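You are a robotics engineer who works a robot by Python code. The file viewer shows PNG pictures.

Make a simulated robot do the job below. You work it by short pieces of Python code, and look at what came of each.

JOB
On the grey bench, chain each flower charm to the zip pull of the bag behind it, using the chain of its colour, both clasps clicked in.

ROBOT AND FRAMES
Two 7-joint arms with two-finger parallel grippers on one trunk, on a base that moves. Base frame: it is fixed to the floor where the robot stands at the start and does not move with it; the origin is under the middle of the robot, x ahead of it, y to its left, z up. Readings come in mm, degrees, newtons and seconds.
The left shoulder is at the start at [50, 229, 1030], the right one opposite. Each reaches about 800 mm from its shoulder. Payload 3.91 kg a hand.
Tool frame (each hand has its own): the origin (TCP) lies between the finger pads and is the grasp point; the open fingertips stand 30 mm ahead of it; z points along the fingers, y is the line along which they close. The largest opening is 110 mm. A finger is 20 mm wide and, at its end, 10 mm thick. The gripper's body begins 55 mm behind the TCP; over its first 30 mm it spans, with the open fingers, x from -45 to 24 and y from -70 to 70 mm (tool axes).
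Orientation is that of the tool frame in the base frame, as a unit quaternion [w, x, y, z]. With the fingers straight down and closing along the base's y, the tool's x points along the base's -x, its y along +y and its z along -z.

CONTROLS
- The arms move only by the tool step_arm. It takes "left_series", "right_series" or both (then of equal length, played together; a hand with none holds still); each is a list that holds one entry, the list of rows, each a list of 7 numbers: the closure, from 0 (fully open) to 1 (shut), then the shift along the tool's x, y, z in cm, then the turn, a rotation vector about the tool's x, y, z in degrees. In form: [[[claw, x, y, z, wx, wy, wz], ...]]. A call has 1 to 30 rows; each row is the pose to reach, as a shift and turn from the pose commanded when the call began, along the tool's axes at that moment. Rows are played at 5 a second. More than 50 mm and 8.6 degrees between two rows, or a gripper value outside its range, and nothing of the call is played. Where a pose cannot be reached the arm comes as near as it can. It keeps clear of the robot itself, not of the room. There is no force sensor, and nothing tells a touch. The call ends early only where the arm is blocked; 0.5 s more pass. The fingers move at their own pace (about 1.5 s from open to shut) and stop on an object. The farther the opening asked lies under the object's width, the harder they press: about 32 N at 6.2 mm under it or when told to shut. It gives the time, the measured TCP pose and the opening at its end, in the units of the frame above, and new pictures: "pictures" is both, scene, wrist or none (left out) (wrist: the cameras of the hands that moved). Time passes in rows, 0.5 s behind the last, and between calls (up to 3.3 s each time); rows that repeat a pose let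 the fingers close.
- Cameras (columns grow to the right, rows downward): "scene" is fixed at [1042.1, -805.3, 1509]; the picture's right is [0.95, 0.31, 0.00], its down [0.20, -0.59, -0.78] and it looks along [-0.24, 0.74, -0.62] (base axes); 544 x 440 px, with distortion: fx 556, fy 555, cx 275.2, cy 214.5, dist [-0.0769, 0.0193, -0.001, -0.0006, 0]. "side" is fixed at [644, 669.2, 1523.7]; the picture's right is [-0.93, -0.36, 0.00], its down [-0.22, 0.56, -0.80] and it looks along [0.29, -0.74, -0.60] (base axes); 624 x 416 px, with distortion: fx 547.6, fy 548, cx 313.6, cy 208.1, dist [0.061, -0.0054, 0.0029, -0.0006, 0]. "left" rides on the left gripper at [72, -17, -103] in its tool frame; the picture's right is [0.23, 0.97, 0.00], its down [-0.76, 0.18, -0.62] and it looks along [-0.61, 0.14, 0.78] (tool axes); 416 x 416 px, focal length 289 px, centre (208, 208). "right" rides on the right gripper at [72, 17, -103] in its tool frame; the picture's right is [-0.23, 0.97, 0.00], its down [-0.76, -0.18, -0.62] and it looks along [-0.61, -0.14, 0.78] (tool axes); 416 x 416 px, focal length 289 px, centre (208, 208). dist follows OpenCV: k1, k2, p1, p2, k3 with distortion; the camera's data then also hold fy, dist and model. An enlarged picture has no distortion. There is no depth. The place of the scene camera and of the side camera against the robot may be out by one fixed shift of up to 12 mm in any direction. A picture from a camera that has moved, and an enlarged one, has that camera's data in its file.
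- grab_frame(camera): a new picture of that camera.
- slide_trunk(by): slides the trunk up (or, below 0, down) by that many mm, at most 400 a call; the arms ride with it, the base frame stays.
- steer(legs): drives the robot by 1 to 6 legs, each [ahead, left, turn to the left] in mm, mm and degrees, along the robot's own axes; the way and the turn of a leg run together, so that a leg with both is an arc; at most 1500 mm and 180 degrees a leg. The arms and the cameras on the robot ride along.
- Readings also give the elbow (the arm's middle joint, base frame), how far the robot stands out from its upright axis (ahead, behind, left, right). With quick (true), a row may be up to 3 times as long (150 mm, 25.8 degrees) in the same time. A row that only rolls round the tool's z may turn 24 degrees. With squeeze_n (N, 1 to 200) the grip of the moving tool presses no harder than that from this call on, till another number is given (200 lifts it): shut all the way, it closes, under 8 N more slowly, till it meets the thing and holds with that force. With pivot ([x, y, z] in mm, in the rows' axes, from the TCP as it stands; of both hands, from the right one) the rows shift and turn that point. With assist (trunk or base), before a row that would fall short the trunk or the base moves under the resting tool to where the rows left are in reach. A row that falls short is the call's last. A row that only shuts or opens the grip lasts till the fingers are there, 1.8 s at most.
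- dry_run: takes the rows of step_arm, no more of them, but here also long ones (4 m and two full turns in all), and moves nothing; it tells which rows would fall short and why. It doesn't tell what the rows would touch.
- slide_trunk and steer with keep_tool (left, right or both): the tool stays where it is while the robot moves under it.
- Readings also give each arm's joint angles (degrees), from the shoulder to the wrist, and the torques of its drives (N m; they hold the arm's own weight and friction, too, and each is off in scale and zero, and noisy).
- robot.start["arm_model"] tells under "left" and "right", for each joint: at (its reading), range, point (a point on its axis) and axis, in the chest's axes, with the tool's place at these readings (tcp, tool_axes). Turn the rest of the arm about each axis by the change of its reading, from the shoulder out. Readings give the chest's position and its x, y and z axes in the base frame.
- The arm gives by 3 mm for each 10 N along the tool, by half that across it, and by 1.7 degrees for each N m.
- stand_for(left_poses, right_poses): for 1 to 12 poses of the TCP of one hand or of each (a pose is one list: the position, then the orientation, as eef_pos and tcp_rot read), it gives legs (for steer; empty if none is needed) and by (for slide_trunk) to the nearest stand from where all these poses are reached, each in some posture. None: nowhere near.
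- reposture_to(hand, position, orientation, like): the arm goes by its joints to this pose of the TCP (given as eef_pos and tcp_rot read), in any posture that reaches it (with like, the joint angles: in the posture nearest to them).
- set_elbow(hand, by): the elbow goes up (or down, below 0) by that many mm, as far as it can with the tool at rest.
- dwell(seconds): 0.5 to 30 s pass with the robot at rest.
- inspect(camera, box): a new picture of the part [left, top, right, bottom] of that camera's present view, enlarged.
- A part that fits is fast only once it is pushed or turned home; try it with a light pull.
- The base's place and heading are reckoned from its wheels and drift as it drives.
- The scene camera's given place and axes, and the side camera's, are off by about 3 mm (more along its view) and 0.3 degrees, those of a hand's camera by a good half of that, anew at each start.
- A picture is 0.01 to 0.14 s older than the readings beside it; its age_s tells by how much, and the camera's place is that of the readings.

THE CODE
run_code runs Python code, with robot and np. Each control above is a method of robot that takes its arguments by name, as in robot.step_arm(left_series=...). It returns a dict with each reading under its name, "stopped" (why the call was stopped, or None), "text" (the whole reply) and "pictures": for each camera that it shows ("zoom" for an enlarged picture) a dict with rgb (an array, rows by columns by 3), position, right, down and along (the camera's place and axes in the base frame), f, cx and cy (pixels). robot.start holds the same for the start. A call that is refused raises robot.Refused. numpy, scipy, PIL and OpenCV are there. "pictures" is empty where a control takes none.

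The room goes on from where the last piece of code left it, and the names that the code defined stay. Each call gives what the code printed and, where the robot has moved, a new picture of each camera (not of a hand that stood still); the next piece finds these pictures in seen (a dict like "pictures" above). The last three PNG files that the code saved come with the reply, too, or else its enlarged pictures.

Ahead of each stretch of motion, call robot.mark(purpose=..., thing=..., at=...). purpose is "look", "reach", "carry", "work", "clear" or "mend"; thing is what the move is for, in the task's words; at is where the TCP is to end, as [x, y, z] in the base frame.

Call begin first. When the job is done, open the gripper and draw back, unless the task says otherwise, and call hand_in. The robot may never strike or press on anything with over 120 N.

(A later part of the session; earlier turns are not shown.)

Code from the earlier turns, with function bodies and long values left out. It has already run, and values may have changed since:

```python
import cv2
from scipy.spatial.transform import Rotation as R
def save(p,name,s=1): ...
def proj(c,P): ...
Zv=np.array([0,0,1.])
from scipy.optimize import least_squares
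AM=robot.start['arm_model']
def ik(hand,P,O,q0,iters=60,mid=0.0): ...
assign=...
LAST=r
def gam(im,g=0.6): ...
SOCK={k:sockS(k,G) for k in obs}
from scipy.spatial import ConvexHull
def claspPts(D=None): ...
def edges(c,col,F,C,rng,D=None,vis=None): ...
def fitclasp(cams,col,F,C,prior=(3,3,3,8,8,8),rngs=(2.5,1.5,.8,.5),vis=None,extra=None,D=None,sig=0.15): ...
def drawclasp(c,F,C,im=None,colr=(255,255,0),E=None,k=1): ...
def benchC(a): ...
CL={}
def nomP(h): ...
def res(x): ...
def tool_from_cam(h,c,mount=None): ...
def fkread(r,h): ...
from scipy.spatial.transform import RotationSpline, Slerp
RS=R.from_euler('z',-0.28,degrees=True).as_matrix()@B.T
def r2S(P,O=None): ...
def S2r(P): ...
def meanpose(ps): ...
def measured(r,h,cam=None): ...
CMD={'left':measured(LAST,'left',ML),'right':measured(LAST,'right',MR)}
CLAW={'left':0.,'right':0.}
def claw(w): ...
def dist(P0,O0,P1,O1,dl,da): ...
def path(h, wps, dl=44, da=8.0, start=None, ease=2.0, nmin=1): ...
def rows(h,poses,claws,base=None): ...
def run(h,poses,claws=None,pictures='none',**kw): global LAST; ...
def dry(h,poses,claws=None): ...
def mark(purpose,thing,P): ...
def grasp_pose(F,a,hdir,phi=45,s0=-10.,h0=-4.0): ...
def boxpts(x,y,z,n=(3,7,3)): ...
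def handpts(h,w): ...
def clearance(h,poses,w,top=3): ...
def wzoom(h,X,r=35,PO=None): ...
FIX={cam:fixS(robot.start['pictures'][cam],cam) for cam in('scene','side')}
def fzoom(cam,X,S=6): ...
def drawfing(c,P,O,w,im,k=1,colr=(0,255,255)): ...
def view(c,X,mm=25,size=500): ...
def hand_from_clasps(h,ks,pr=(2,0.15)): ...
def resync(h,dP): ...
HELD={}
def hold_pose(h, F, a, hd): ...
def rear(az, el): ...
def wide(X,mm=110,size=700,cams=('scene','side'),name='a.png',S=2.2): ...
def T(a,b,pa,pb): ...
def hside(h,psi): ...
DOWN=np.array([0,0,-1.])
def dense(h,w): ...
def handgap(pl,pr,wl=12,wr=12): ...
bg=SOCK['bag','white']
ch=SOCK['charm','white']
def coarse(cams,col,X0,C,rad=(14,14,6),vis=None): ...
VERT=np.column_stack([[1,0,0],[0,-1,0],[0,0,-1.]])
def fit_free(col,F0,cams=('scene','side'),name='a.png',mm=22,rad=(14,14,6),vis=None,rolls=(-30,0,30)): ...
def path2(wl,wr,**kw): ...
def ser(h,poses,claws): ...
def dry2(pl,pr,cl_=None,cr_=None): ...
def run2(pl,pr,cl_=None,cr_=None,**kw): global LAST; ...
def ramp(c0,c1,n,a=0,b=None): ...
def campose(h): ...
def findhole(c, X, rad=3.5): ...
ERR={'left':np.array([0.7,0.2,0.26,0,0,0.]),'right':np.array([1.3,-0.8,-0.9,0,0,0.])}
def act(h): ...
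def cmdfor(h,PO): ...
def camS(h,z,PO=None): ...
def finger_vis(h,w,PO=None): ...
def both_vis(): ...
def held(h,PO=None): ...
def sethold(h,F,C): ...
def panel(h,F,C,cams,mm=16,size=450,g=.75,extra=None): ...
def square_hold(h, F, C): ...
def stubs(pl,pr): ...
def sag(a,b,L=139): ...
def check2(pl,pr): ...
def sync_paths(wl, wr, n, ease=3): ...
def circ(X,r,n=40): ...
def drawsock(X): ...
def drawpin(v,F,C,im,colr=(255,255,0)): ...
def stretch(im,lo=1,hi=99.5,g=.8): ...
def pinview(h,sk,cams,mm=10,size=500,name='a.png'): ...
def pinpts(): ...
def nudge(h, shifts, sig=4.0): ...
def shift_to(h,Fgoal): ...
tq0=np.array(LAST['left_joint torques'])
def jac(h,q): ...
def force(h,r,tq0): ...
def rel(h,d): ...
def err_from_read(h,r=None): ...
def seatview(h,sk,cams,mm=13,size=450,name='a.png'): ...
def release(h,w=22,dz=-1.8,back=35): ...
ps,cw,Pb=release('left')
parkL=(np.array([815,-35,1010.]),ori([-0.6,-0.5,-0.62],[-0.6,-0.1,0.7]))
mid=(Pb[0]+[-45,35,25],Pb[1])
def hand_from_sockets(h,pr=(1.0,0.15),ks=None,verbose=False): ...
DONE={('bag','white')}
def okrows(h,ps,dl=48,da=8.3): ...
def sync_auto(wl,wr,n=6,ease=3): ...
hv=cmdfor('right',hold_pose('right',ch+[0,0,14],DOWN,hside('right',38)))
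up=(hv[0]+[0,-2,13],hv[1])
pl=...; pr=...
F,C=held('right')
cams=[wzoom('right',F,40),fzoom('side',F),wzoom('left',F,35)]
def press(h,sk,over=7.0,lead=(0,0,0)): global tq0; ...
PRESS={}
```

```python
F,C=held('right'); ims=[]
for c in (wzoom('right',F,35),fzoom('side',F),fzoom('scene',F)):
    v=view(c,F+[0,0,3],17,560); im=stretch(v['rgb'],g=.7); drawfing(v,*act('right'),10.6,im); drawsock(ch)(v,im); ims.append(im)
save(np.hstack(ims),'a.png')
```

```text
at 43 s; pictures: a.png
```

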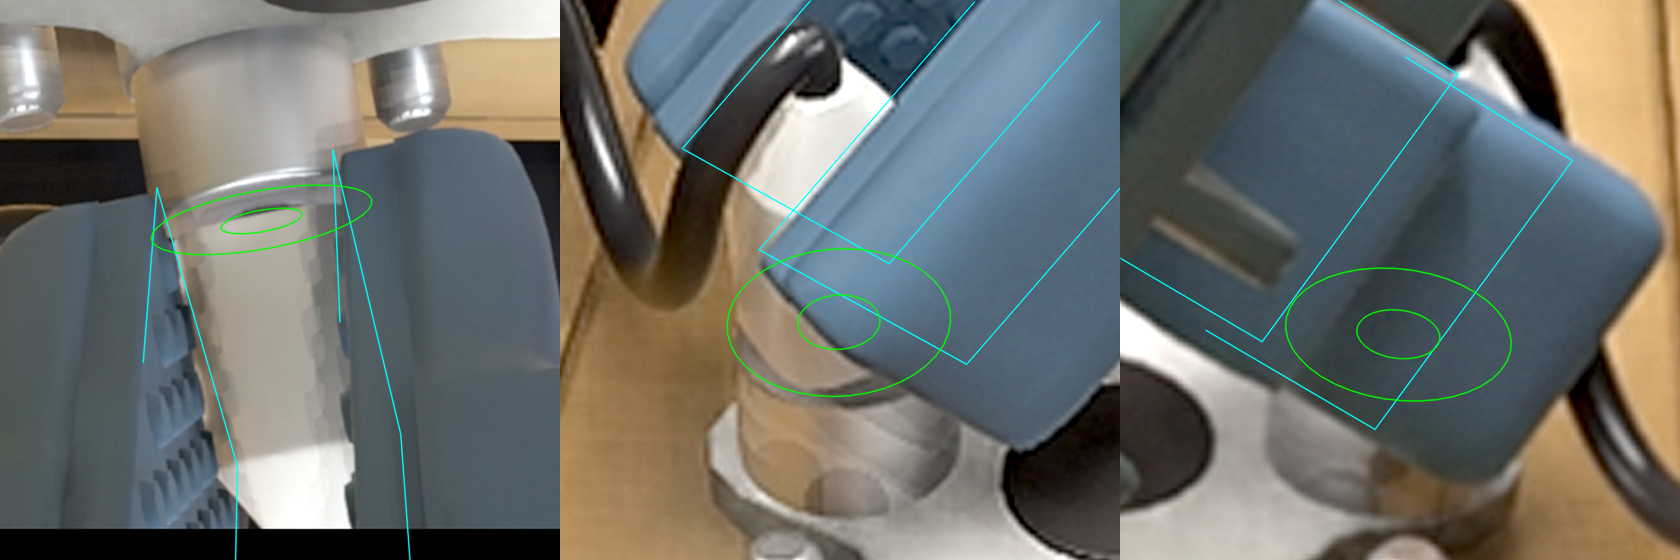

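```python
h='right'; mark('mend','white clasp in the white charm',rel(h,[0,0,9])[0])
Fc,Cc=held(h)
P,O=rel(h,[0,0,7.3]); P2=P-O[:,2]*3.2
r=run(h,[rel(h,[0,0,4]),(P,O),(P,O),(P2,O),(P2,O),(P2,O)],[1,1,claw(17),claw(17),claw(17),1])
e0=err_from_read(h); ERR[h]=e0+PRESS[h][2]; sethold(h,Fc,Cc); print(HELD[h][0])
seatview('right',ch,('right','side'),name='a.png')
tq0=np.array(LAST[h+'_joint torques'])
r=run(h,[rel(h,[0,0,-z]) for z in (2.5,5,7.5,9,9)])
e=err_from_read(h); ERR[h]=e+PRESS[h][2]; print(e-e0,force(h,r,tq0))
seatview('right',ch,('right','side'),name='b.png')
```

```text
[right 6 rows t=44.8] stop=None err=[ 1.47 -0.26  0.43] rot=[-0.19 -0.02  0.12] w=9.5 q=[73.6, 17.4, -87.4, 82.5, 46.1, -45.8, 40.3] elbow=[ 672. -536. 1088.]
[ 4.25 -0.45 34.84]
face - socket [-0.3   0.39  0.78]
[right 5 rows t=45.9] stop=None err=[ 1.8  -0.56  8.08] rot=[ 0.49 -0.84  0.2 ] w=9.5 q=[72.8, 17.7, -87.2, 82.7, 44.7, -44.8, 40.7] elbow=[ 672. -537. 1085.]
[ 0.42 -0.71  7.71  0.64 -0.79  0.11] [ 2.07  1.92 11.82]
face - socket [ 0.46  0.02 -0.1 ]
at 46 s; pictures: scene, side, a.png, b.png
```

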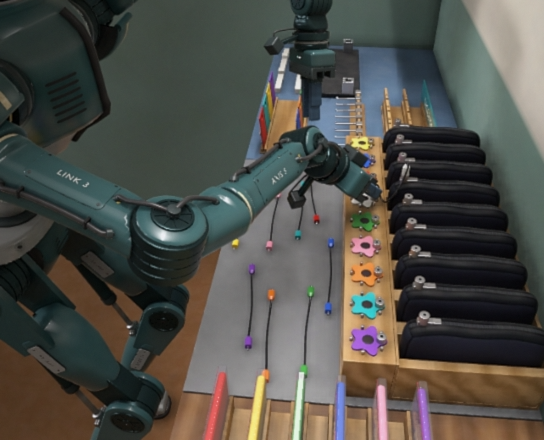

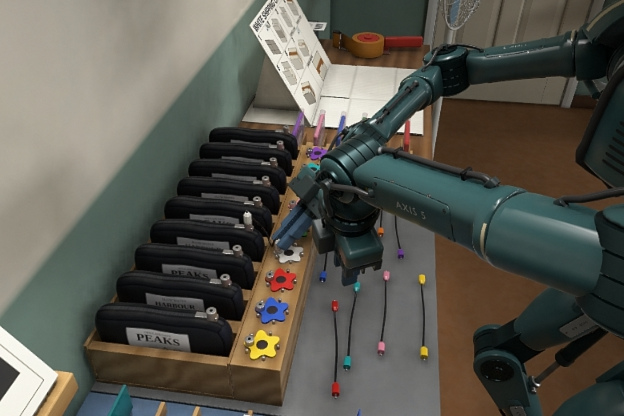

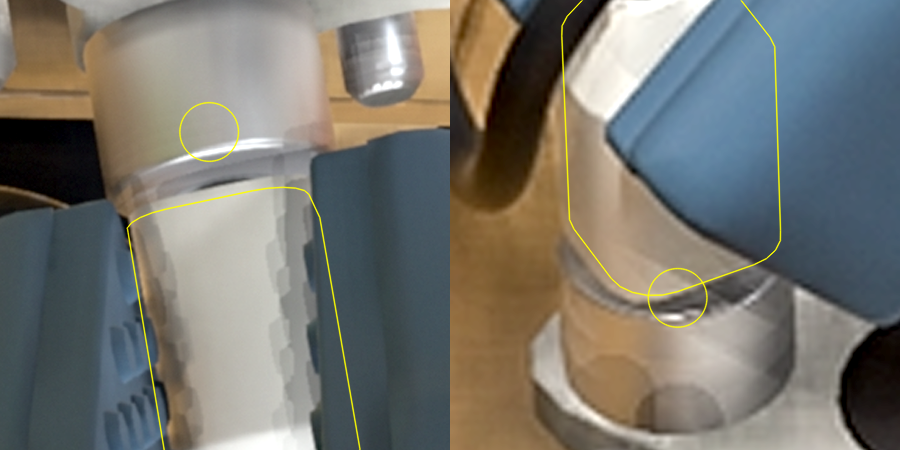

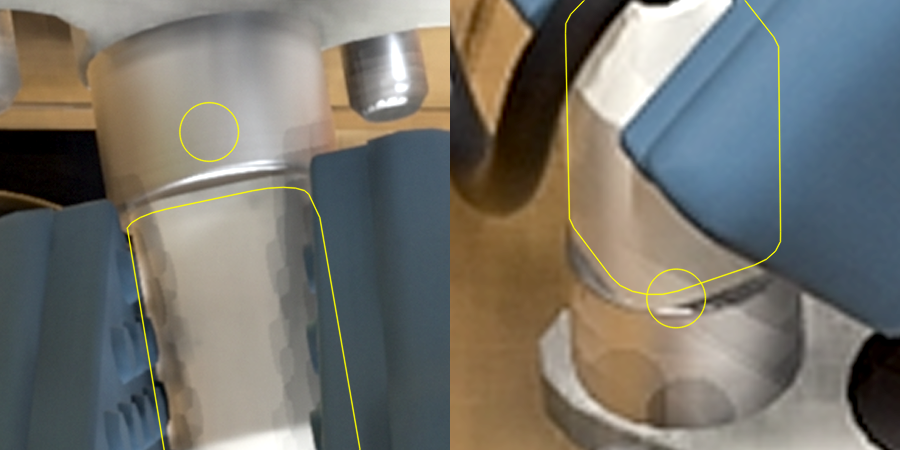

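```python
mark('work','light pull on the white clasp in the charm',rel(h,[0,0,10])[0])
r=run(h,[rel(h,[0,0,z]) for z in (4,7.5,9.8,9.8)])
e=err_from_read(h); ERR[h]=e+PRESS[h][2]; print(e-e0)
F,C=held(h); print(F-ch)
a=view(wzoom(h,F,35),F+[0,0,1.3],12,700); b=view(fzoom('side',F),F+[0,0,-3],17,700)
save(np.hstack([stretch(a['rgb']),stretch(b['rgb'])]),'a.png')
```

```text
[right 4 rows t=47.1] stop=None err=[ 1.18 -0.97  0.98] rot=[-0.18 -0.01  0.16] w=9.5 q=[73.4, 17.6, -87.1, 83.0, 45.9, -46.1, 40.3] elbow=[ 675. -534. 1090.]
[-0.47 -1.04  0.54 -0.01  0.04  0.03]
[-0.8  -0.64  2.11]
at 47 s; pictures: scene, side, a.png
```

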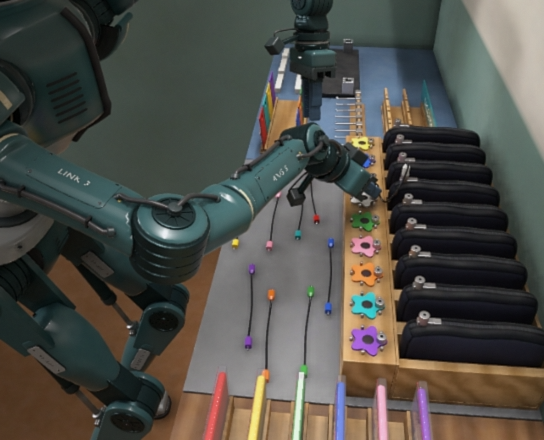

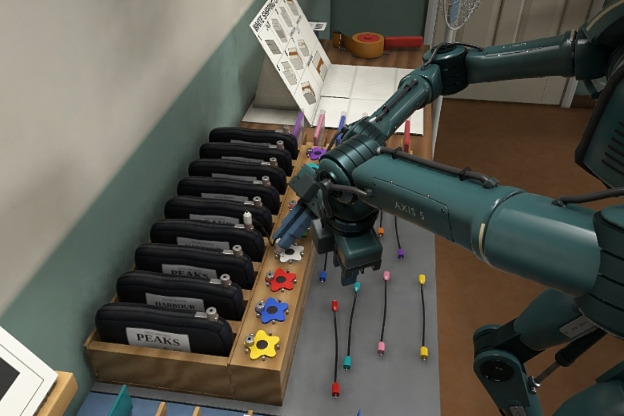

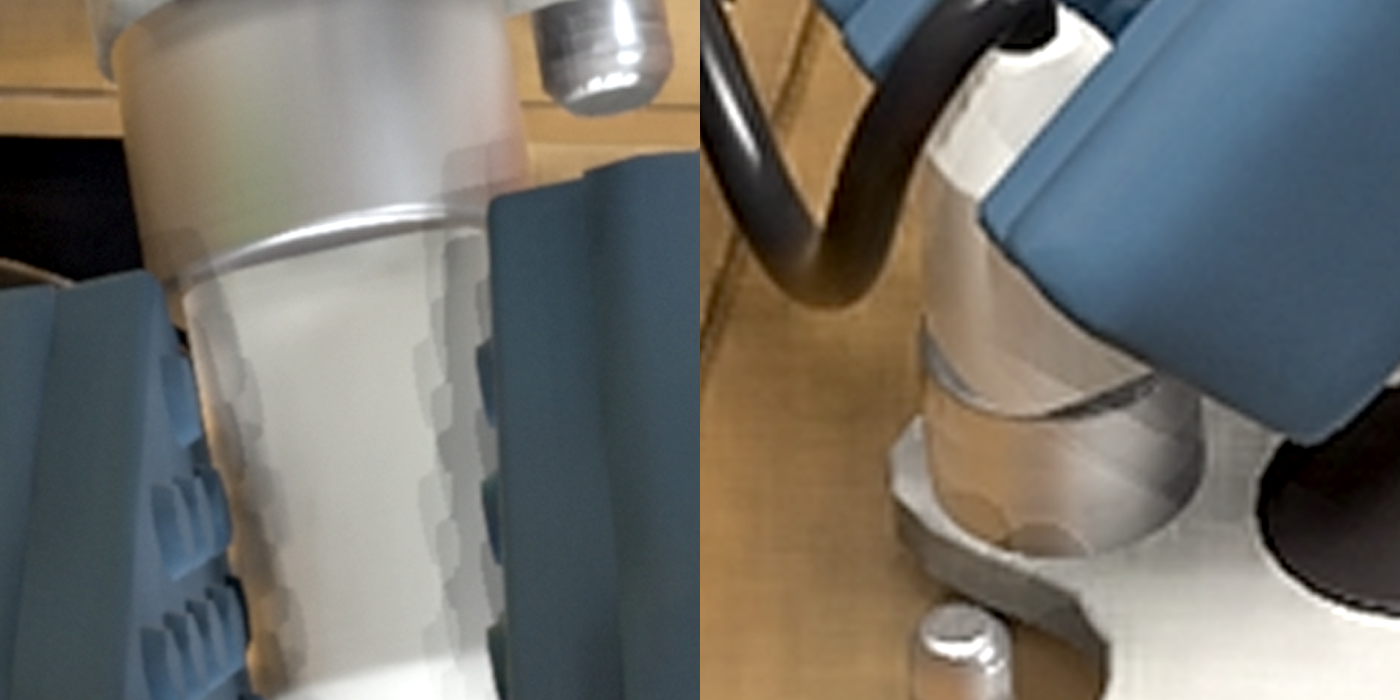

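```python
ps,cw,Pb=release('right',w=20,dz=-2.0,back=30)
end=(Pb[0]+[-12,-10,18],Pb[1])
mark('clear','white chain',end[0])
r=run('right',ps+[(ps[-1][0]-ps[-1][1][:,2]*14,ps[-1][1]),(Pb[0]+[-7,-6,9],Pb[1]),end],cw+[cw[-1]]*3)
DONE.add(('charm','white'))
hand_from_sockets('right',verbose=True)
X=(bg+ch)/2
save(np.hstack([view(fzoom('scene',X,4),X,60,500)['rgb'],view(fzoom('side',X,4),X,60,500)['rgb']]),'a.png')
def seatpanel(sk,cams=('scene','side'),mm=11,size=330):
    return [stretch(view(fzoom(c,sk) if c in FIX else wzoom(c,sk,35),sk+[0,0,1],mm,size)['rgb'],g=.7) for c in cams]
save(np.vstack([np.hstack(seatpanel(s_,('scene','side','right'),size=450)) for s_ in(bg,ch)]),'b.png')
```

```text
[right 6 rows t=49.0] stop=None err=[3.49 1.15 2.08] rot=[-0.13 -0.09 -0.03] w=19.5 q=[75.5, 23.9, -84.9, 94.8, 46.3, -52.2, 43.1] elbow=[ 666. -568. 1100.]
[('charm', 'red'), ('charm', 'green')] max res 0.2 vision-read [-0.61  0.05  0.72  0.    0.    0.04]
at 49 s; pictures: scene, right, side, a.png, b.png
```

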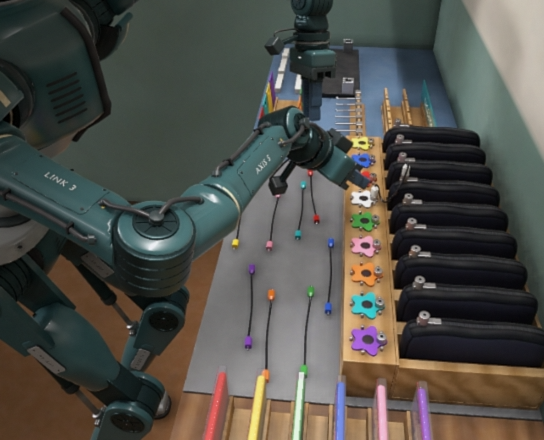

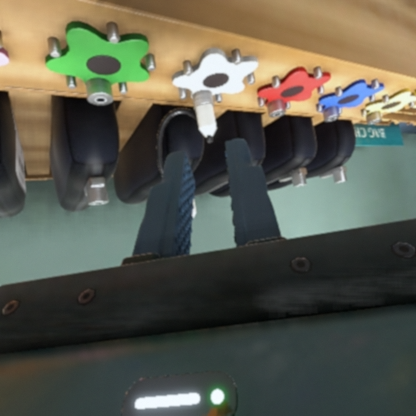

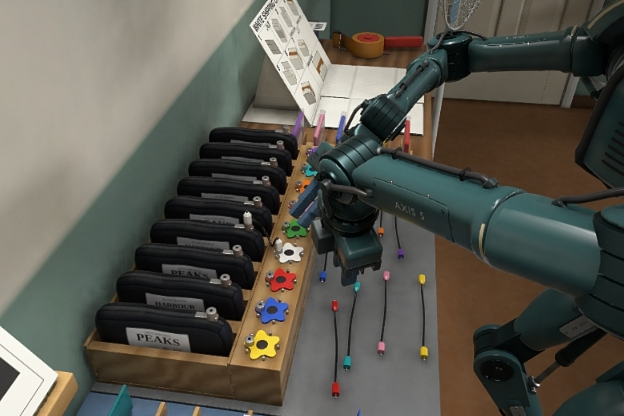

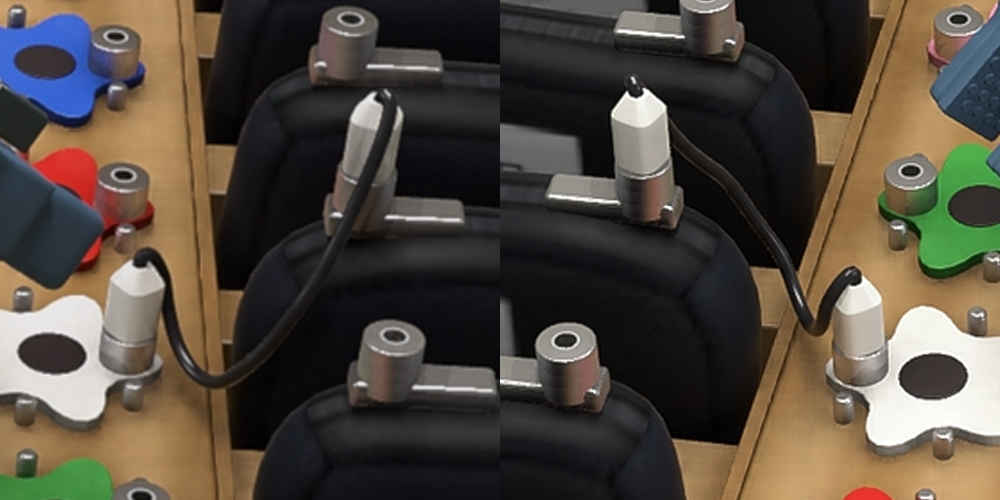

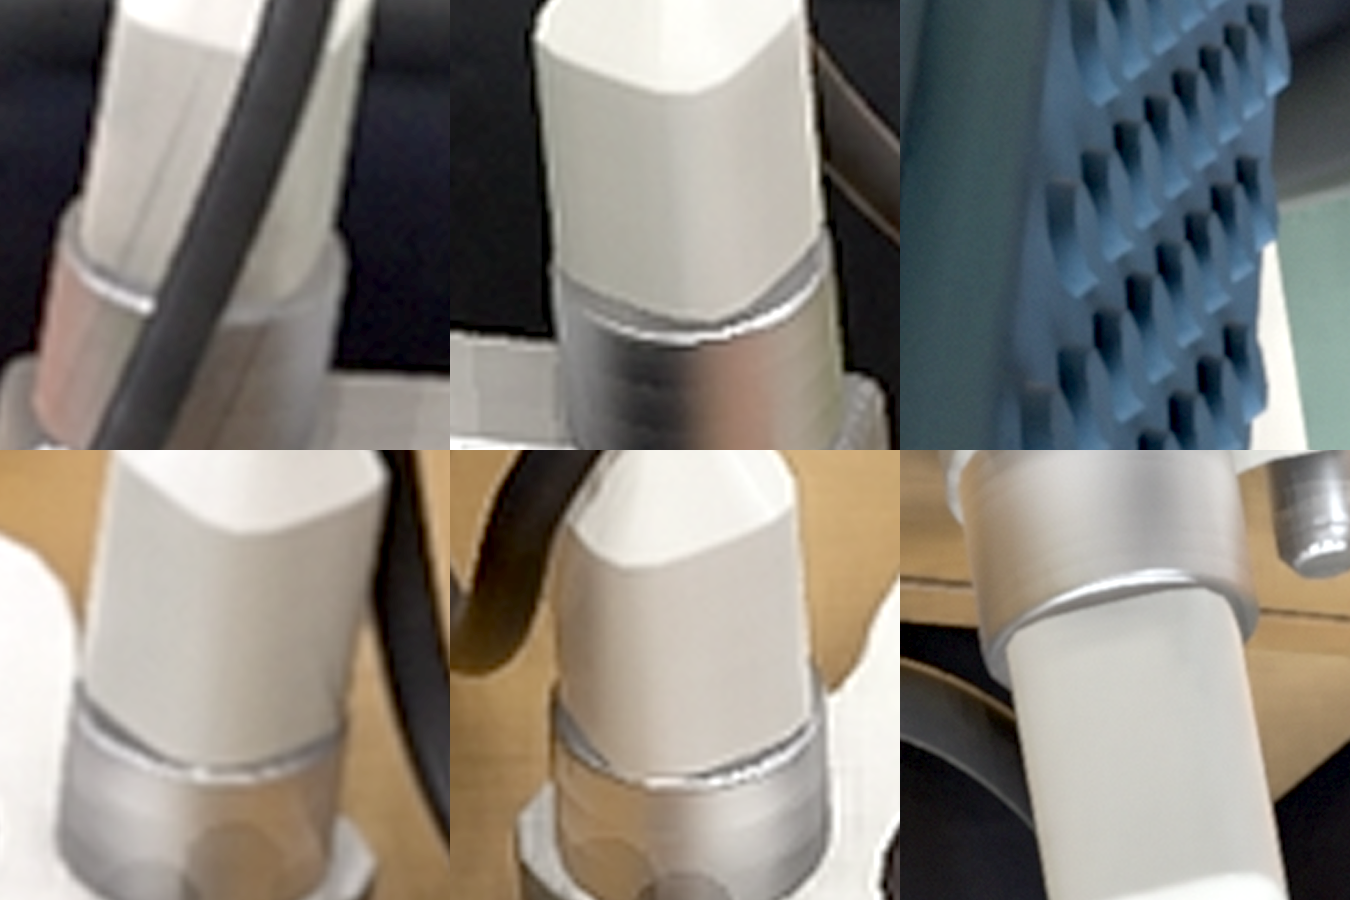

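```python
q1=findhole(fzoom('side',SOCK['bag','green']),SOCK['bag','green'])
F,C=fit_free('white',bg,name='a.png',rad=(2,2,1),mm=18,rolls=(20,)); print(F-bg)
Fw=np.array([F[0],F[1],bg[2]+0.4])
G=grasp_pose(Fw,DOWN,hside('right',70),45,-13.3,-5.7)
pre=(G[0]+hside('right',70)*18+[0,0,14],G[1])
midp=(np.array([925,-235,1000.]),Slerp([0,1],R.from_matrix([CMD['right'][1],G[1]]))(.6).as_matrix())
ps=path('right',[midp,cmdfor('right',pre)],dl=30); print(clearance('right',ps+[G],20),[handgap(CMD['left'],p,22,20) for p in ps]); dry('right',ps)
```

```text
free clasp [ 991.76 -170.55  951.58] axis [ 0.02  0.04 -1.  ] face az -26.4 score 81
[-0.72  1.11  0.8 ]
[((-0.7, 7), ('fing', 'pulls')), ((10.3, 7), ('fing', 'bags')), ((44.4, 7), ('cam', 'bags'))] [119.7, 130.3, 144.2, 156.3, 162.5, 163.9, 164.0]
7 every row is in reach
at 49 s; pictures: scene, side, a.png
```

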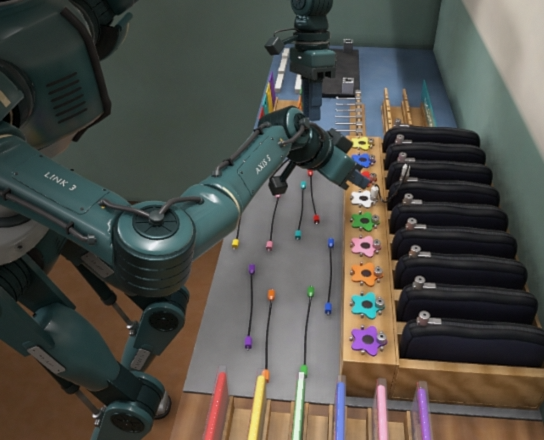

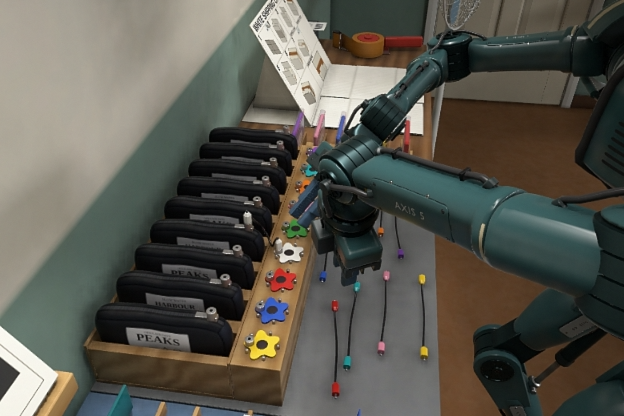

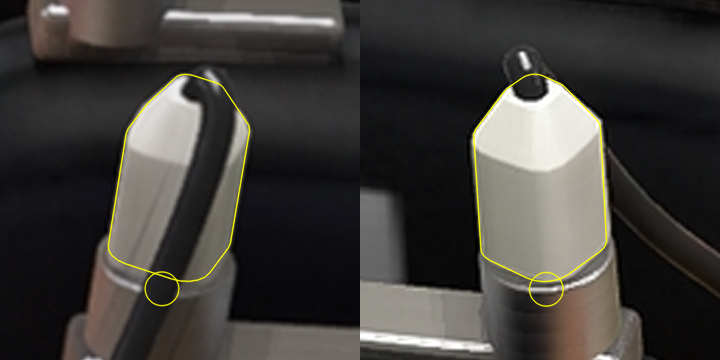

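```python
Fw=np.array([992.0,-171.0,951.3])
G=grasp_pose(Fw,DOWN,hside('right',66),45,-13.3,-5.7)
pre=(G[0]+hside('right',66)*14+[0,0,12],G[1])
ERR['right']=np.array([1.5,-1.0,-0.3,0,0,0.])
ps=path('right',[midp,cmdfor('right',pre)],dl=30)
mark('mend','white clasp in the zip pull',G[0])
r=run('right',ps)
print(hand_from_sockets('right',verbose=True))
C0=VERT@R.from_euler('z',24,degrees=True).as_matrix()
ims=[]
for c in (wzoom('right',Fw,45),fzoom('side',Fw)):
    v=view(c,Fw+[0,0,12],24,520); im=drawclasp(v,Fw,C0,stretch(v['rgb'],g=.7)); drawfing(v,*act('right'),20,im); ims.append(im)
save(np.hstack(ims),'a.png')
```

```text
[right 7 rows t=50.7] stop=None err=[-0.23 -1.42  0.91] rot=[ 0.32  0.12 -0.01] w=19.5 q=[79.7, 13.7, -78.1, 56.7, 98.2, -51.7, -31.0] elbow=[ 687. -515. 1118.]
[('charm', 'red'), ('bag', 'green')] max res 0.1 vision-read [ 0.37 -0.45  0.39 -0.06 -0.01  0.04]
[ 0.16 -2.23 -0.41  0.23  0.14  0.07]
at 51 s; pictures: scene, right, side, a.png
```

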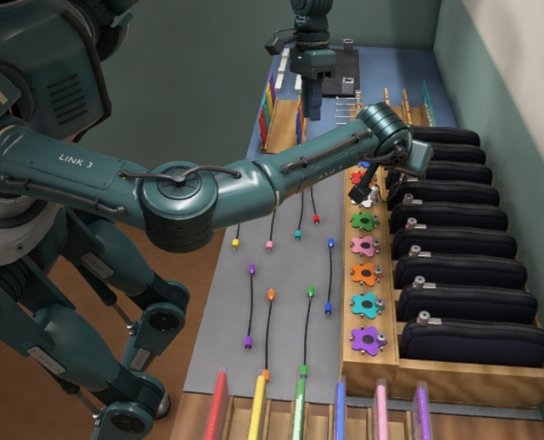

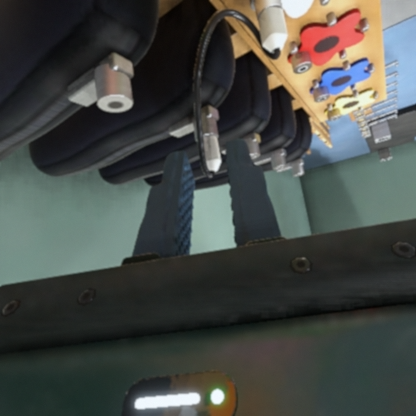

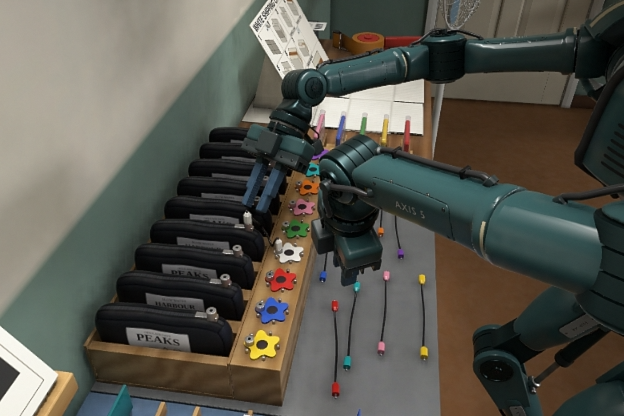

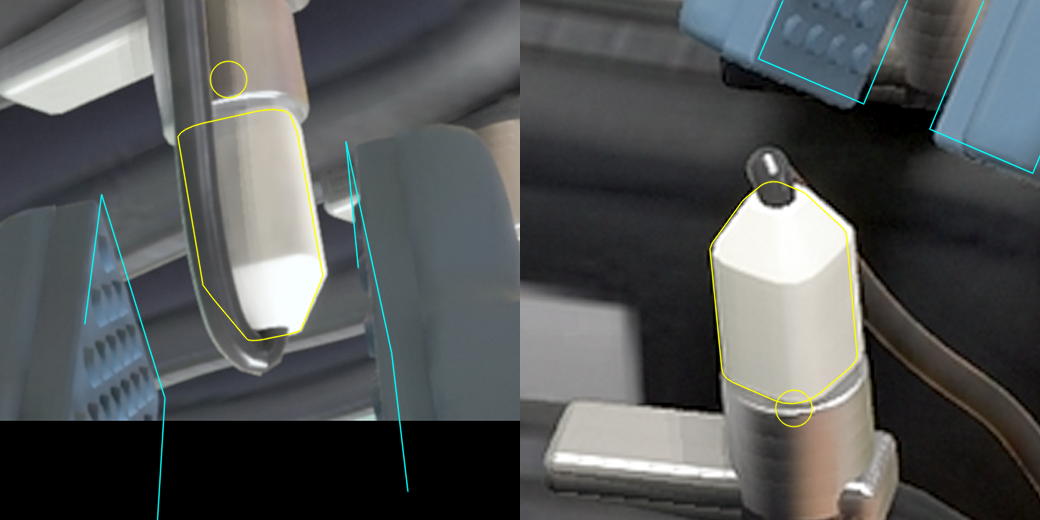

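```python
h='right'; dv=ERR[h]-err_from_read(h)
G=grasp_pose(Fw+[-0.3,0,0],DOWN,hside('right',66),45,-13.3,-5.7)
tg=(G[0]-ERR[h][:3],G[1]); ps=path(h,[tg],dl=10)
r=run(h,ps+[tg,tg],[CLAW[h]]*(len(ps)+1)+[1.])
e0=err_from_read(h); ERR[h]=e0+dv; sethold(h,Fw,C0); print(HELD[h][0])
a=view(wzoom(h,Fw,35),Fw,12,500); a2=view(fzoom('side',Fw),Fw,12,500)
tq0=np.array(LAST[h+'_joint torques'])
r=run(h,[rel(h,[0,0,-z]) for z in (2.5,5,7,8.5,8.5)])
e=err_from_read(h); ERR[h]=e+dv; print(e-e0,force(h,r,tq0))
b=view(wzoom(h,Fw,35),Fw,12,500); b2=view(fzoom('side',Fw),Fw,12,500)
save(np.vstack([np.hstack([stretch(x['rgb']) for x in(a,b)]),np.hstack([stretch(x['rgb']) for x in(a2,b2)])]),'a.png')
```

```text
[right 6 rows t=52.6] stop=None err=[ 0.26 -0.6   0.25] rot=[ 0.26  0.05 -0.14] w=9.9 q=[78.9, 9.7, -77.7, 51.1, 98.0, -51.1, -33.3] elbow=[ 687. -495. 1113.]
[ 3.7   0.49 34.39]
[right 5 rows t=53.7] stop=None err=[ 0.83 -0.8   8.74] rot=[ 0.67 -0.34  0.08] w=9.9 q=[78.4, 9.6, -77.3, 50.8, 98.1, -50.7, -34.2] elbow=[ 686. -495. 1112.]
[-0.33  0.16  8.49  0.47 -0.41  0.27] [ 2.84  3.02 11.11]
at 54 s; pictures: scene, right, side, a.png
```

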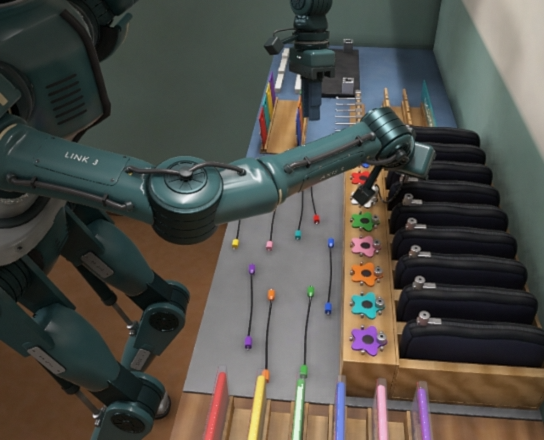

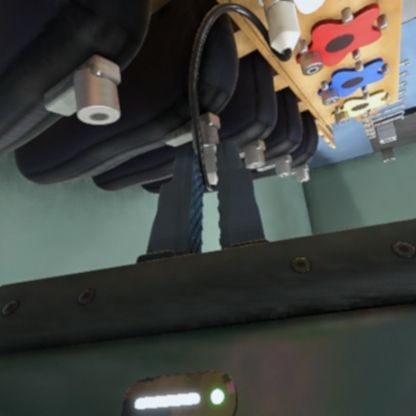

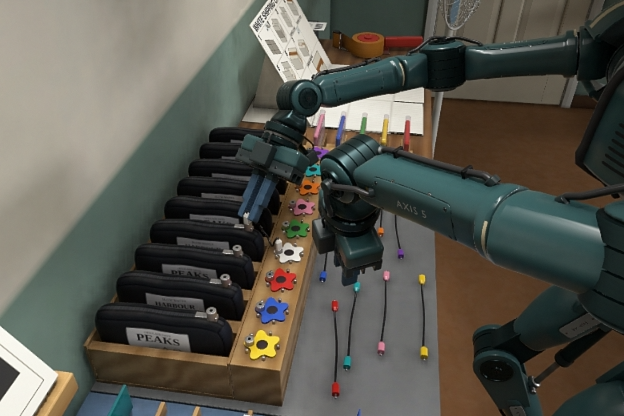

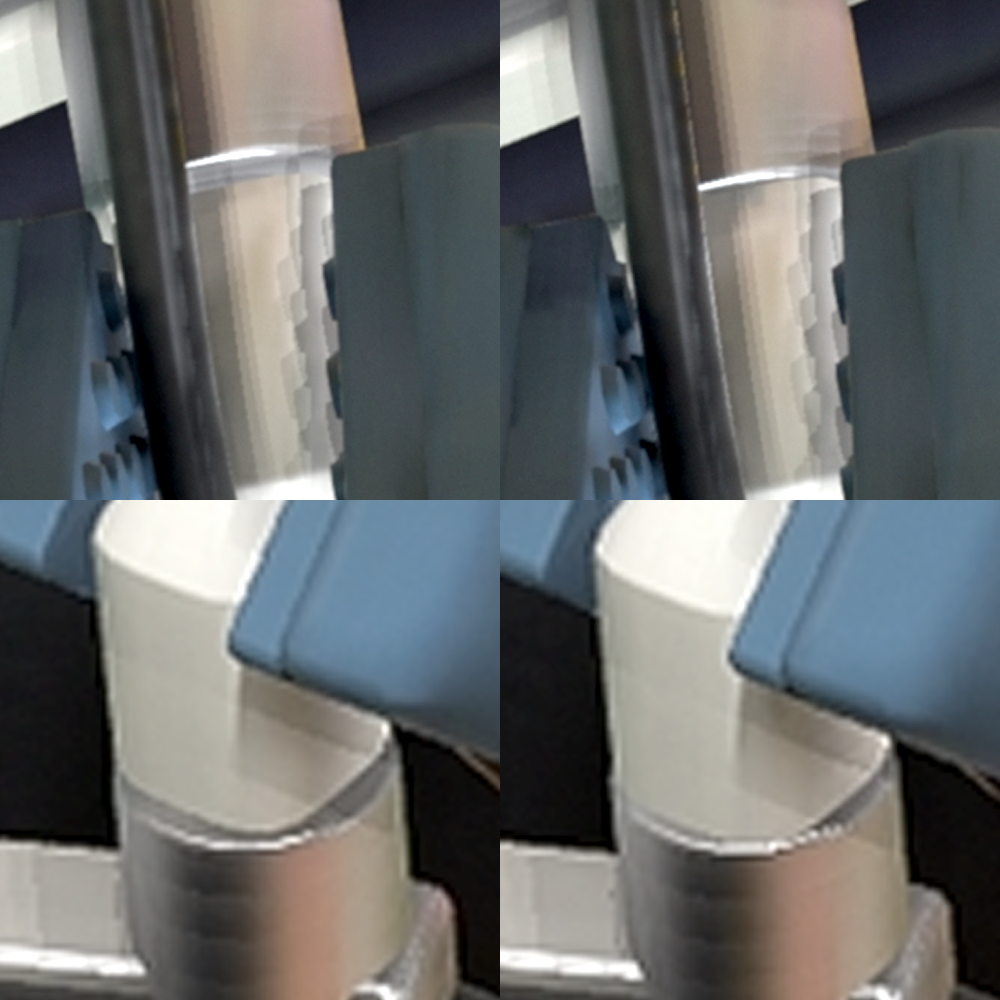

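```python
h='right'; mark('work','light pull on the white clasp in the zip pull',rel(h,[0,0,10])[0])
r=run(h,[rel(h,[0,0,z]) for z in (4,8,10.5,10.5)])
e=err_from_read(h); ERR[h]=e+dv; print(held(h)[0]-bg)
b=view(wzoom(h,Fw,35),Fw,12,400); b2=view(fzoom('side',Fw),Fw,12,400)
save(np.hstack([stretch(x['rgb']) for x in(b,b2)]),'a.png')
chest=r2S(np.array(LAST['chest position'])); Cx=RS@np.array(LAST['chest axes']).T; print(chest,Cx[:,0])
NOMH=(np.array([0,0,35.4]),np.column_stack([[.7071,0,-.7071],[0,1,0],[.7071,0,.7071]]))
def nom_pose(F,a,hd):
    HELD['tmp']=NOMH; return hold_pose('tmp',F,a,hd)
def reach(h,PO,du=0,dv_=0):
    P,O=PO; ch_=chest+[du,dv_,0]
    q,ep,er,el=ik(h,Cx.T@(P-ch_),Cx.T@O,[60,25,-80,90,50,-55,50],mid=.2,iters=50)
    lo,hi=np.array(AM[h]['range']).T
    return (int(np.minimum(q-lo,hi-q).min()) if ep<1 else -1,int(q[3]))
other={'left':'right','right':'left'}
for du in (0,45):
  for c,(A_,e) in assign.items():
    if c=='white': continue
    B_=other[A_]; sg=1 if A_=='left' else -1; F,C=CL[c,e]; v=SOCK['charm',c][1]; vh=np.clip(v,-330,-140)
    o=[reach(A_,grasp_pose(F,C[:,2],Zv),du),reach(A_,nom_pose([830,vh,985],rear(-30*sg,68),hside(A_,30)),du),reach(B_,nom_pose([840,vh,846],DOWN,hside(B_,38)),du),
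       reach(A_,nom_pose(SOCK['bag',c],DOWN,hside(A_,20)),du),reach(B_,nom_pose(SOCK['charm',c],DOWN,hside(B_,38)),du)]
    print(du,c,o)
```

```text
[right 4 rows t=55.2] stop=None err=[ 1.46 -0.54  0.54] rot=[-0.   -0.02 -0.02] w=9.9 q=[79.0, 9.6, -77.5, 51.1, 97.6, -51.5, -33.1] elbow=[ 686. -493. 1117.]
[0.33 0.96 2.95]
[ 332.32 -234.41 1169.5 ] [ 1.    0.01 -0.  ]
0 yellow [(32, 111), (34, 109), (37, 97), (58, 85), (-1, 35)]
0 blue [(19, 48), (34, 109), (37, 97), (55, 88), (14, 58)]
0 red [(49, 83), (34, 109), (37, 97), (54, 87), (26, 72)]
0 green [(45, 78), (34, 102), (37, 106), (40, 80), (45, 87)]
0 pink [(22, 80), (34, 108), (40, 99), (49, 85), (35, 80)]
0 orange [(48, 93), (33, 110), (36, 96), (54, 88), (24, 69)]
0 teal [(15, 59), (33, 110), (36, 96), (54, 89), (11, 54)]
0 purple [(41, 102), (33, 110), (36, 96), (57, 86), (-1, 30)]
45 yellow [(23, 120), (24, 119), (37, 106), (45, 98), (4, 54)]
45 blue [(24, 65), (24, 119), (37, 106), (43, 100), (18, 71)]
45 red [(45, 94), (24, 119), (37, 106), (44, 99), (30, 84)]
45 green [(49, 90), (31, 112), (28, 115), (44, 92), (45, 98)]
45 pink [(21, 90), (25, 118), (35, 108), (46, 97), (39, 91)]
45 orange [(40, 103), (23, 120), (37, 105), (43, 100), (27, 82)]
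45 teal [(17, 72), (23, 120), (37, 105), (42, 101), (15, 69)]
45 purple [(32, 111), (23, 120), (37, 105), (45, 98), (1, 50)]
at 55 s; pictures: scene, right, side, a.png
```

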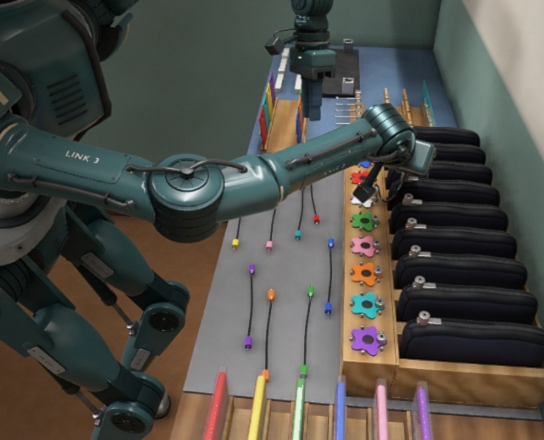

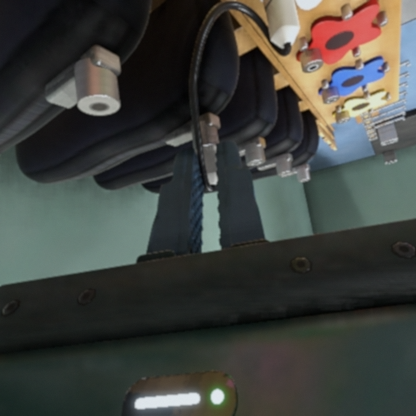

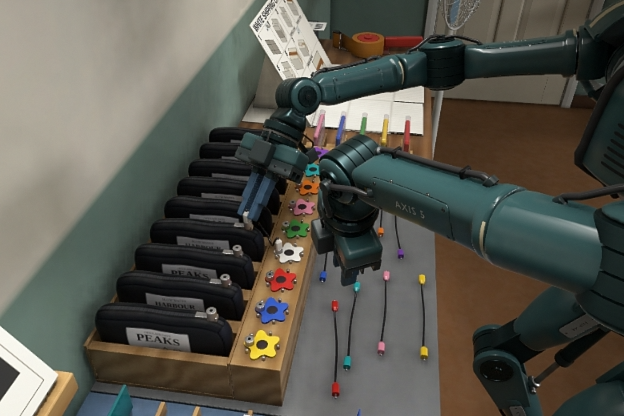

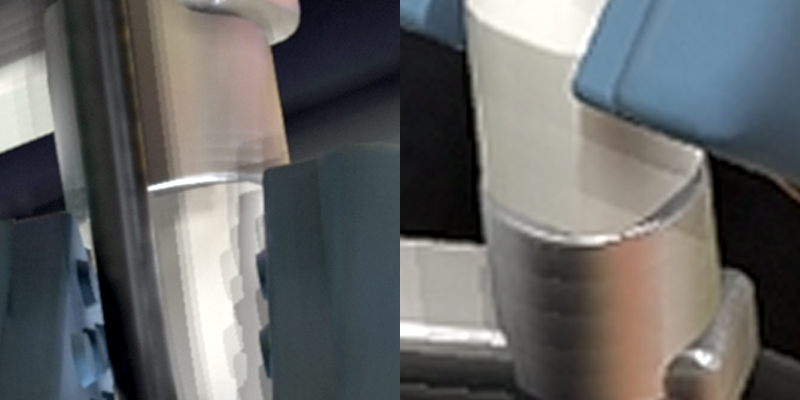

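```python
TYP={'left':np.array([0.7,0.0,0.2,0,0,0]),'right':np.array([1.2,-1.0,-0.4,0,0,0])}
def typ(h,PO): return PO[0]-TYP[h][:3],PO[1]
def pick_pose(col,e,yaw=0,s0=-11.5,h0=-4.0):
    F,C=CL[col,e]; a=C[:,2]; g=F-a*10; a2=R.from_euler('z',yaw,degrees=True).apply(a)
    return grasp_pose(g+a2*10,a2,Zv,45,s0,h0),(g+a2*10,benchC(a2))
def blend(a,b,t): return a[0]*(1-t)+b[0]*t,Slerp([0,1],R.from_matrix([a[1],b[1]]))(t).as_matrix()
def wait_pose(h,v): 
    s=1 if h=='left' else -1
    return nom_pose([815,v+s*135,900],DOWN,hside(h,38))
G,FC_=pick_pose('red','S',8)
ps,cw,Pb=release('right',w=20,dz=-2.6,back=35)
wr_=wait_pose('right',-130)
preL=typ('left',(G[0]+[0,0,20],G[1])); upL=(preL[0]+[-4,8,35],preL[1])
mark('clear','white chain',wr_[0])
run('right',ps[:2],cw[:2])
midR=blend(Pb,wr_,.5); midR=(midR[0]+[0,-10,30],midR[1])
pl,pr=sync_auto([blend(CMD['left'],upL,.15),blend(CMD['left'],upL,.6),upL,preL],[Pb,midR,blend(midR,wr_,.85),wr_],10)
print('gap',[int(handgap(a,b,22,22)) for a,b in zip(pl,pr)],clearance('left',pl+[G],22),clearance('right',pr,22))
mark('reach','red chain',G[0])
r=run2(pl,pr,claw(22),ramp(CLAW['right'],claw(30),len(pr),5))
def hand_from_clasps(h,ks,pr=(1.0,0.15),verbose=True):
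    e0=err_from_read(h); ERR[h]=e0; P,O=act(h); cams={}; vis=both_vis(); cam=camS(h,robot.start['pictures'][h])
    for k in ks:
        F,C=CL[k]; X=F-C[:,2]*8; u,v=proj(cam,X)
        if (X-cam['position'])@cam['along']>50 and 20<u<396 and 20<v<396 and vis(cam,X[None]).all(): cams[k]=wzoom(h,X,35)
    x=np.zeros(6)
    def PO(x): return P+x[:3],R.from_rotvec(np.radians(x[3:])).as_matrix()@O
    for rng in(2.5,1.5,.7,.5):
        E={k:edges(camS(h,c,PO(x)),k[0],*CL[k],rng,vis=vis) for k,c in cams.items()}
        def res(x):
            o=[]
            for k,c in cams.items():
                i,j,t,n,q,sc=E[k]; X=claspPts()@CL[k][1].T+CL[k][0]
                r=((proj(camS(h,c,PO(x)),X[i]*(1-t)+X[j]*t)-q)*n).sum(1)/sc/.2; o.append(np.sign(r)*np.sqrt(np.log1p(r*r))*.4)
            return np.concatenate(o+[x[:3]/pr[0],x[3:]/pr[1]])
        x=least_squares(res,x).x
    ERR[h]=e0+x
    if verbose: print(list(cams),'vision-read',x,'ERR',ERR[h])
    return ERR[h]
ONB=[k for k in CL if k[0]!='white']
def pickview(h,k):
    F,C=CL[k]; X=F-C[:,2]*8; ims=[]
    for c in (wzoom(h,X,50),fzoom('scene' if h=='left' else 'side',X)):
        v=view(c,X+[0,0,6],26,380); ims.append(drawfing(v,*act(h),LAST[h+'_width'],drawclasp(v,F,C)))
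    save(np.hstack(ims),'a.png')
hand_from_clasps('left',ONB); pickview('left',('red','S'))
```

```text
[right 2 rows t=55.9] stop=None err=[1.09 0.02 1.65] rot=[ 0.05 -0.1  -0.08] w=19.8 q=[78.8, 9.6, -77.5, 51.1, 97.5, -51.3, -33.2] elbow=[ 689. -492. 1114.]
gap [148, 148, 149, 147, 145, 144, 140, 127, 120, 119, 124, 124, 120, 113, 108, 109, 116, 118] [((1.3, 18), ('fing', 'bench')), ((7.5, 18), ('body', 'shelf')), ((17.5, 18), ('body', 'charms'))] [((1.9, 0), ('fing', 'pulls')), ((12.9, 0), ('fing', 'bags')), ((52.1, 0), ('body', 'pulls'))]
[left 18 rows t=60.0] stop=None err=[ 0.11 -0.96 -0.65] rot=[ 0.07 -0.01  0.07] w=21.6 q=[84.9, 42.0, -118.2, 90.6, 132.1, -23.0, 118.0] elbow=[ 616.  193. 1143.]
[right 18 rows t=60.0] stop=None err=[-0.53 -0.66  0.52] rot=[ 0.06 -0.34  0.1 ] w=29.4 q=[68.0, 41.9, -88.5, 119.9, 34.5, -54.8, 52.9] elbow=[ 610. -653. 1082.]
[('blue', 'N'), ('red', 'S'), ('pink', 'S'), ('teal', 'S')] vision-read [ 0.24  0.17 -0.    0.05  0.04  0.09] ERR [ 0.84 -0.21 -1.41  0.15 -0.06  0.14]
at 60 s; pictures: scene, right, left, side, a.png
```

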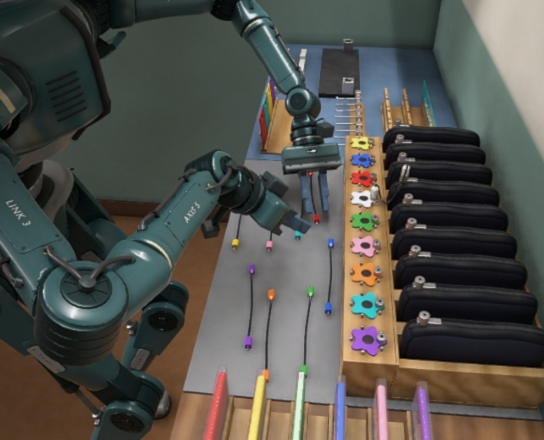

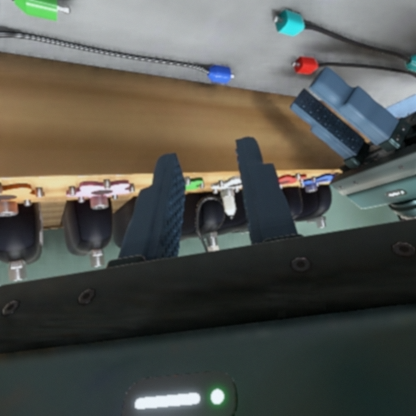

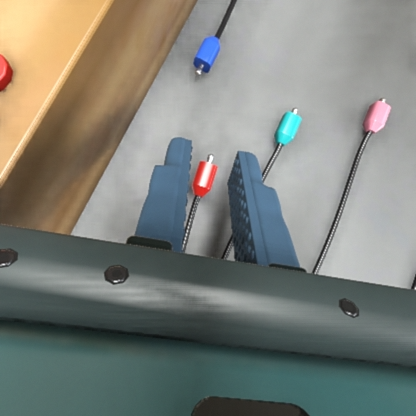

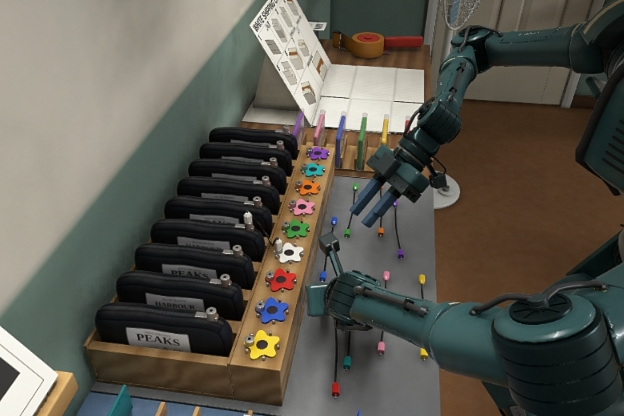

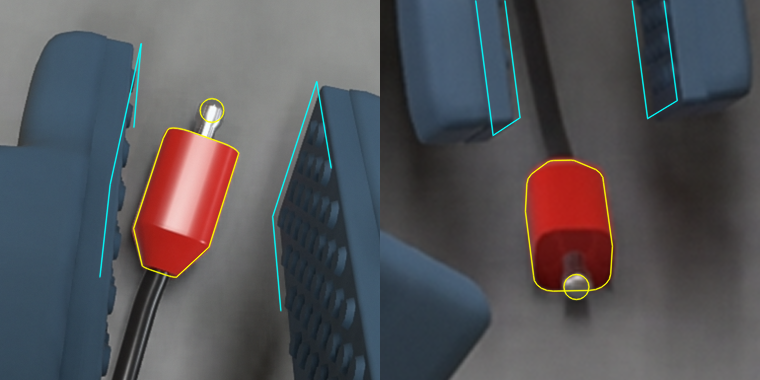

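```python
def grip_bench(h,G,FC_,col):
    dv=ERR[h]-err_from_read(h); tg=(G[0]-ERR[h][:3],G[1]); ps=path(h,[tg],dl=11)
    run(h,ps+[tg,tg],[CLAW[h]]*(len(ps)+1)+[1.])
    ERR[h]=err_from_read(h)+dv; square_hold(h,*FC_)
def fit_held(h,col,cams,name='a.png',prior=(1.0,1.0,1.5,2,2.5,2),mm=15,size=400,sk=None,rngs=(1.8,1.2,.8,.5)):
    F,C=held(h); X=F-C[:,2]*6; vis=both_vis()
    cs=[fzoom(c,X) if c in FIX else wzoom(c,X,35) for c in cams]
    F2,C2,E=fitclasp(cs,col,F,C,prior=prior,rngs=rngs,vis=vis)
    sethold(h,F2,C2); Fh,Ch=HELD[h]
    print(h,'held',Fh,'phi',round(np.degrees(np.arctan2(Ch[0,2],Ch[2,2])),1),'lean',round(np.degrees(Ch[1,2]),1),'moved',F2-F,'n',[len(e[0]) for e in E])
    ims=[]
    for c,e in zip(cs,E):
        v=view(c,F2-C2[:,2]*(4 if sk is None else -1),mm,size); im=gam(v['rgb'],.75)
        p=proj(v,claspPts()@C2.T+F2); cv2.polylines(im,[((p[ConvexHull(p).vertices]-.5)*16).astype(np.int32)],True,(255,255,0),1,cv2.LINE_AA,4)
        drawpin(v,F2,C2,im)
        if sk is not None: cv2.polylines(im,[((proj(v,circ(sk,2.5))-.5)*16).astype(np.int32)],True,(0,255,0),1,cv2.LINE_AA,4)
        ims.append(im)
    if name: save(np.hstack(ims),name)
    return F2,C2
grip_bench('left',G,FC_,'red')
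fit_held('left','red',('left','scene','right'))
```

```text
[left 6 rows t=61.7] stop=None err=[ 1.54 -1.13 -1.59] rot=[ 0.07 -0.05  0.07] w=9.7 q=[81.3, 41.1, -116.5, 88.0, 132.2, -22.8, 115.7] elbow=[ 621.  185. 1131.]
left held [ 0.93  0.   34.42] phi 45.1
left held [ 0.26 -0.13 33.95] phi 44.8 lean -1.2 moved [-0.09  0.81 -0.14] n [24, 36, 9]
at 62 s; pictures: scene, left, side, a.png
```

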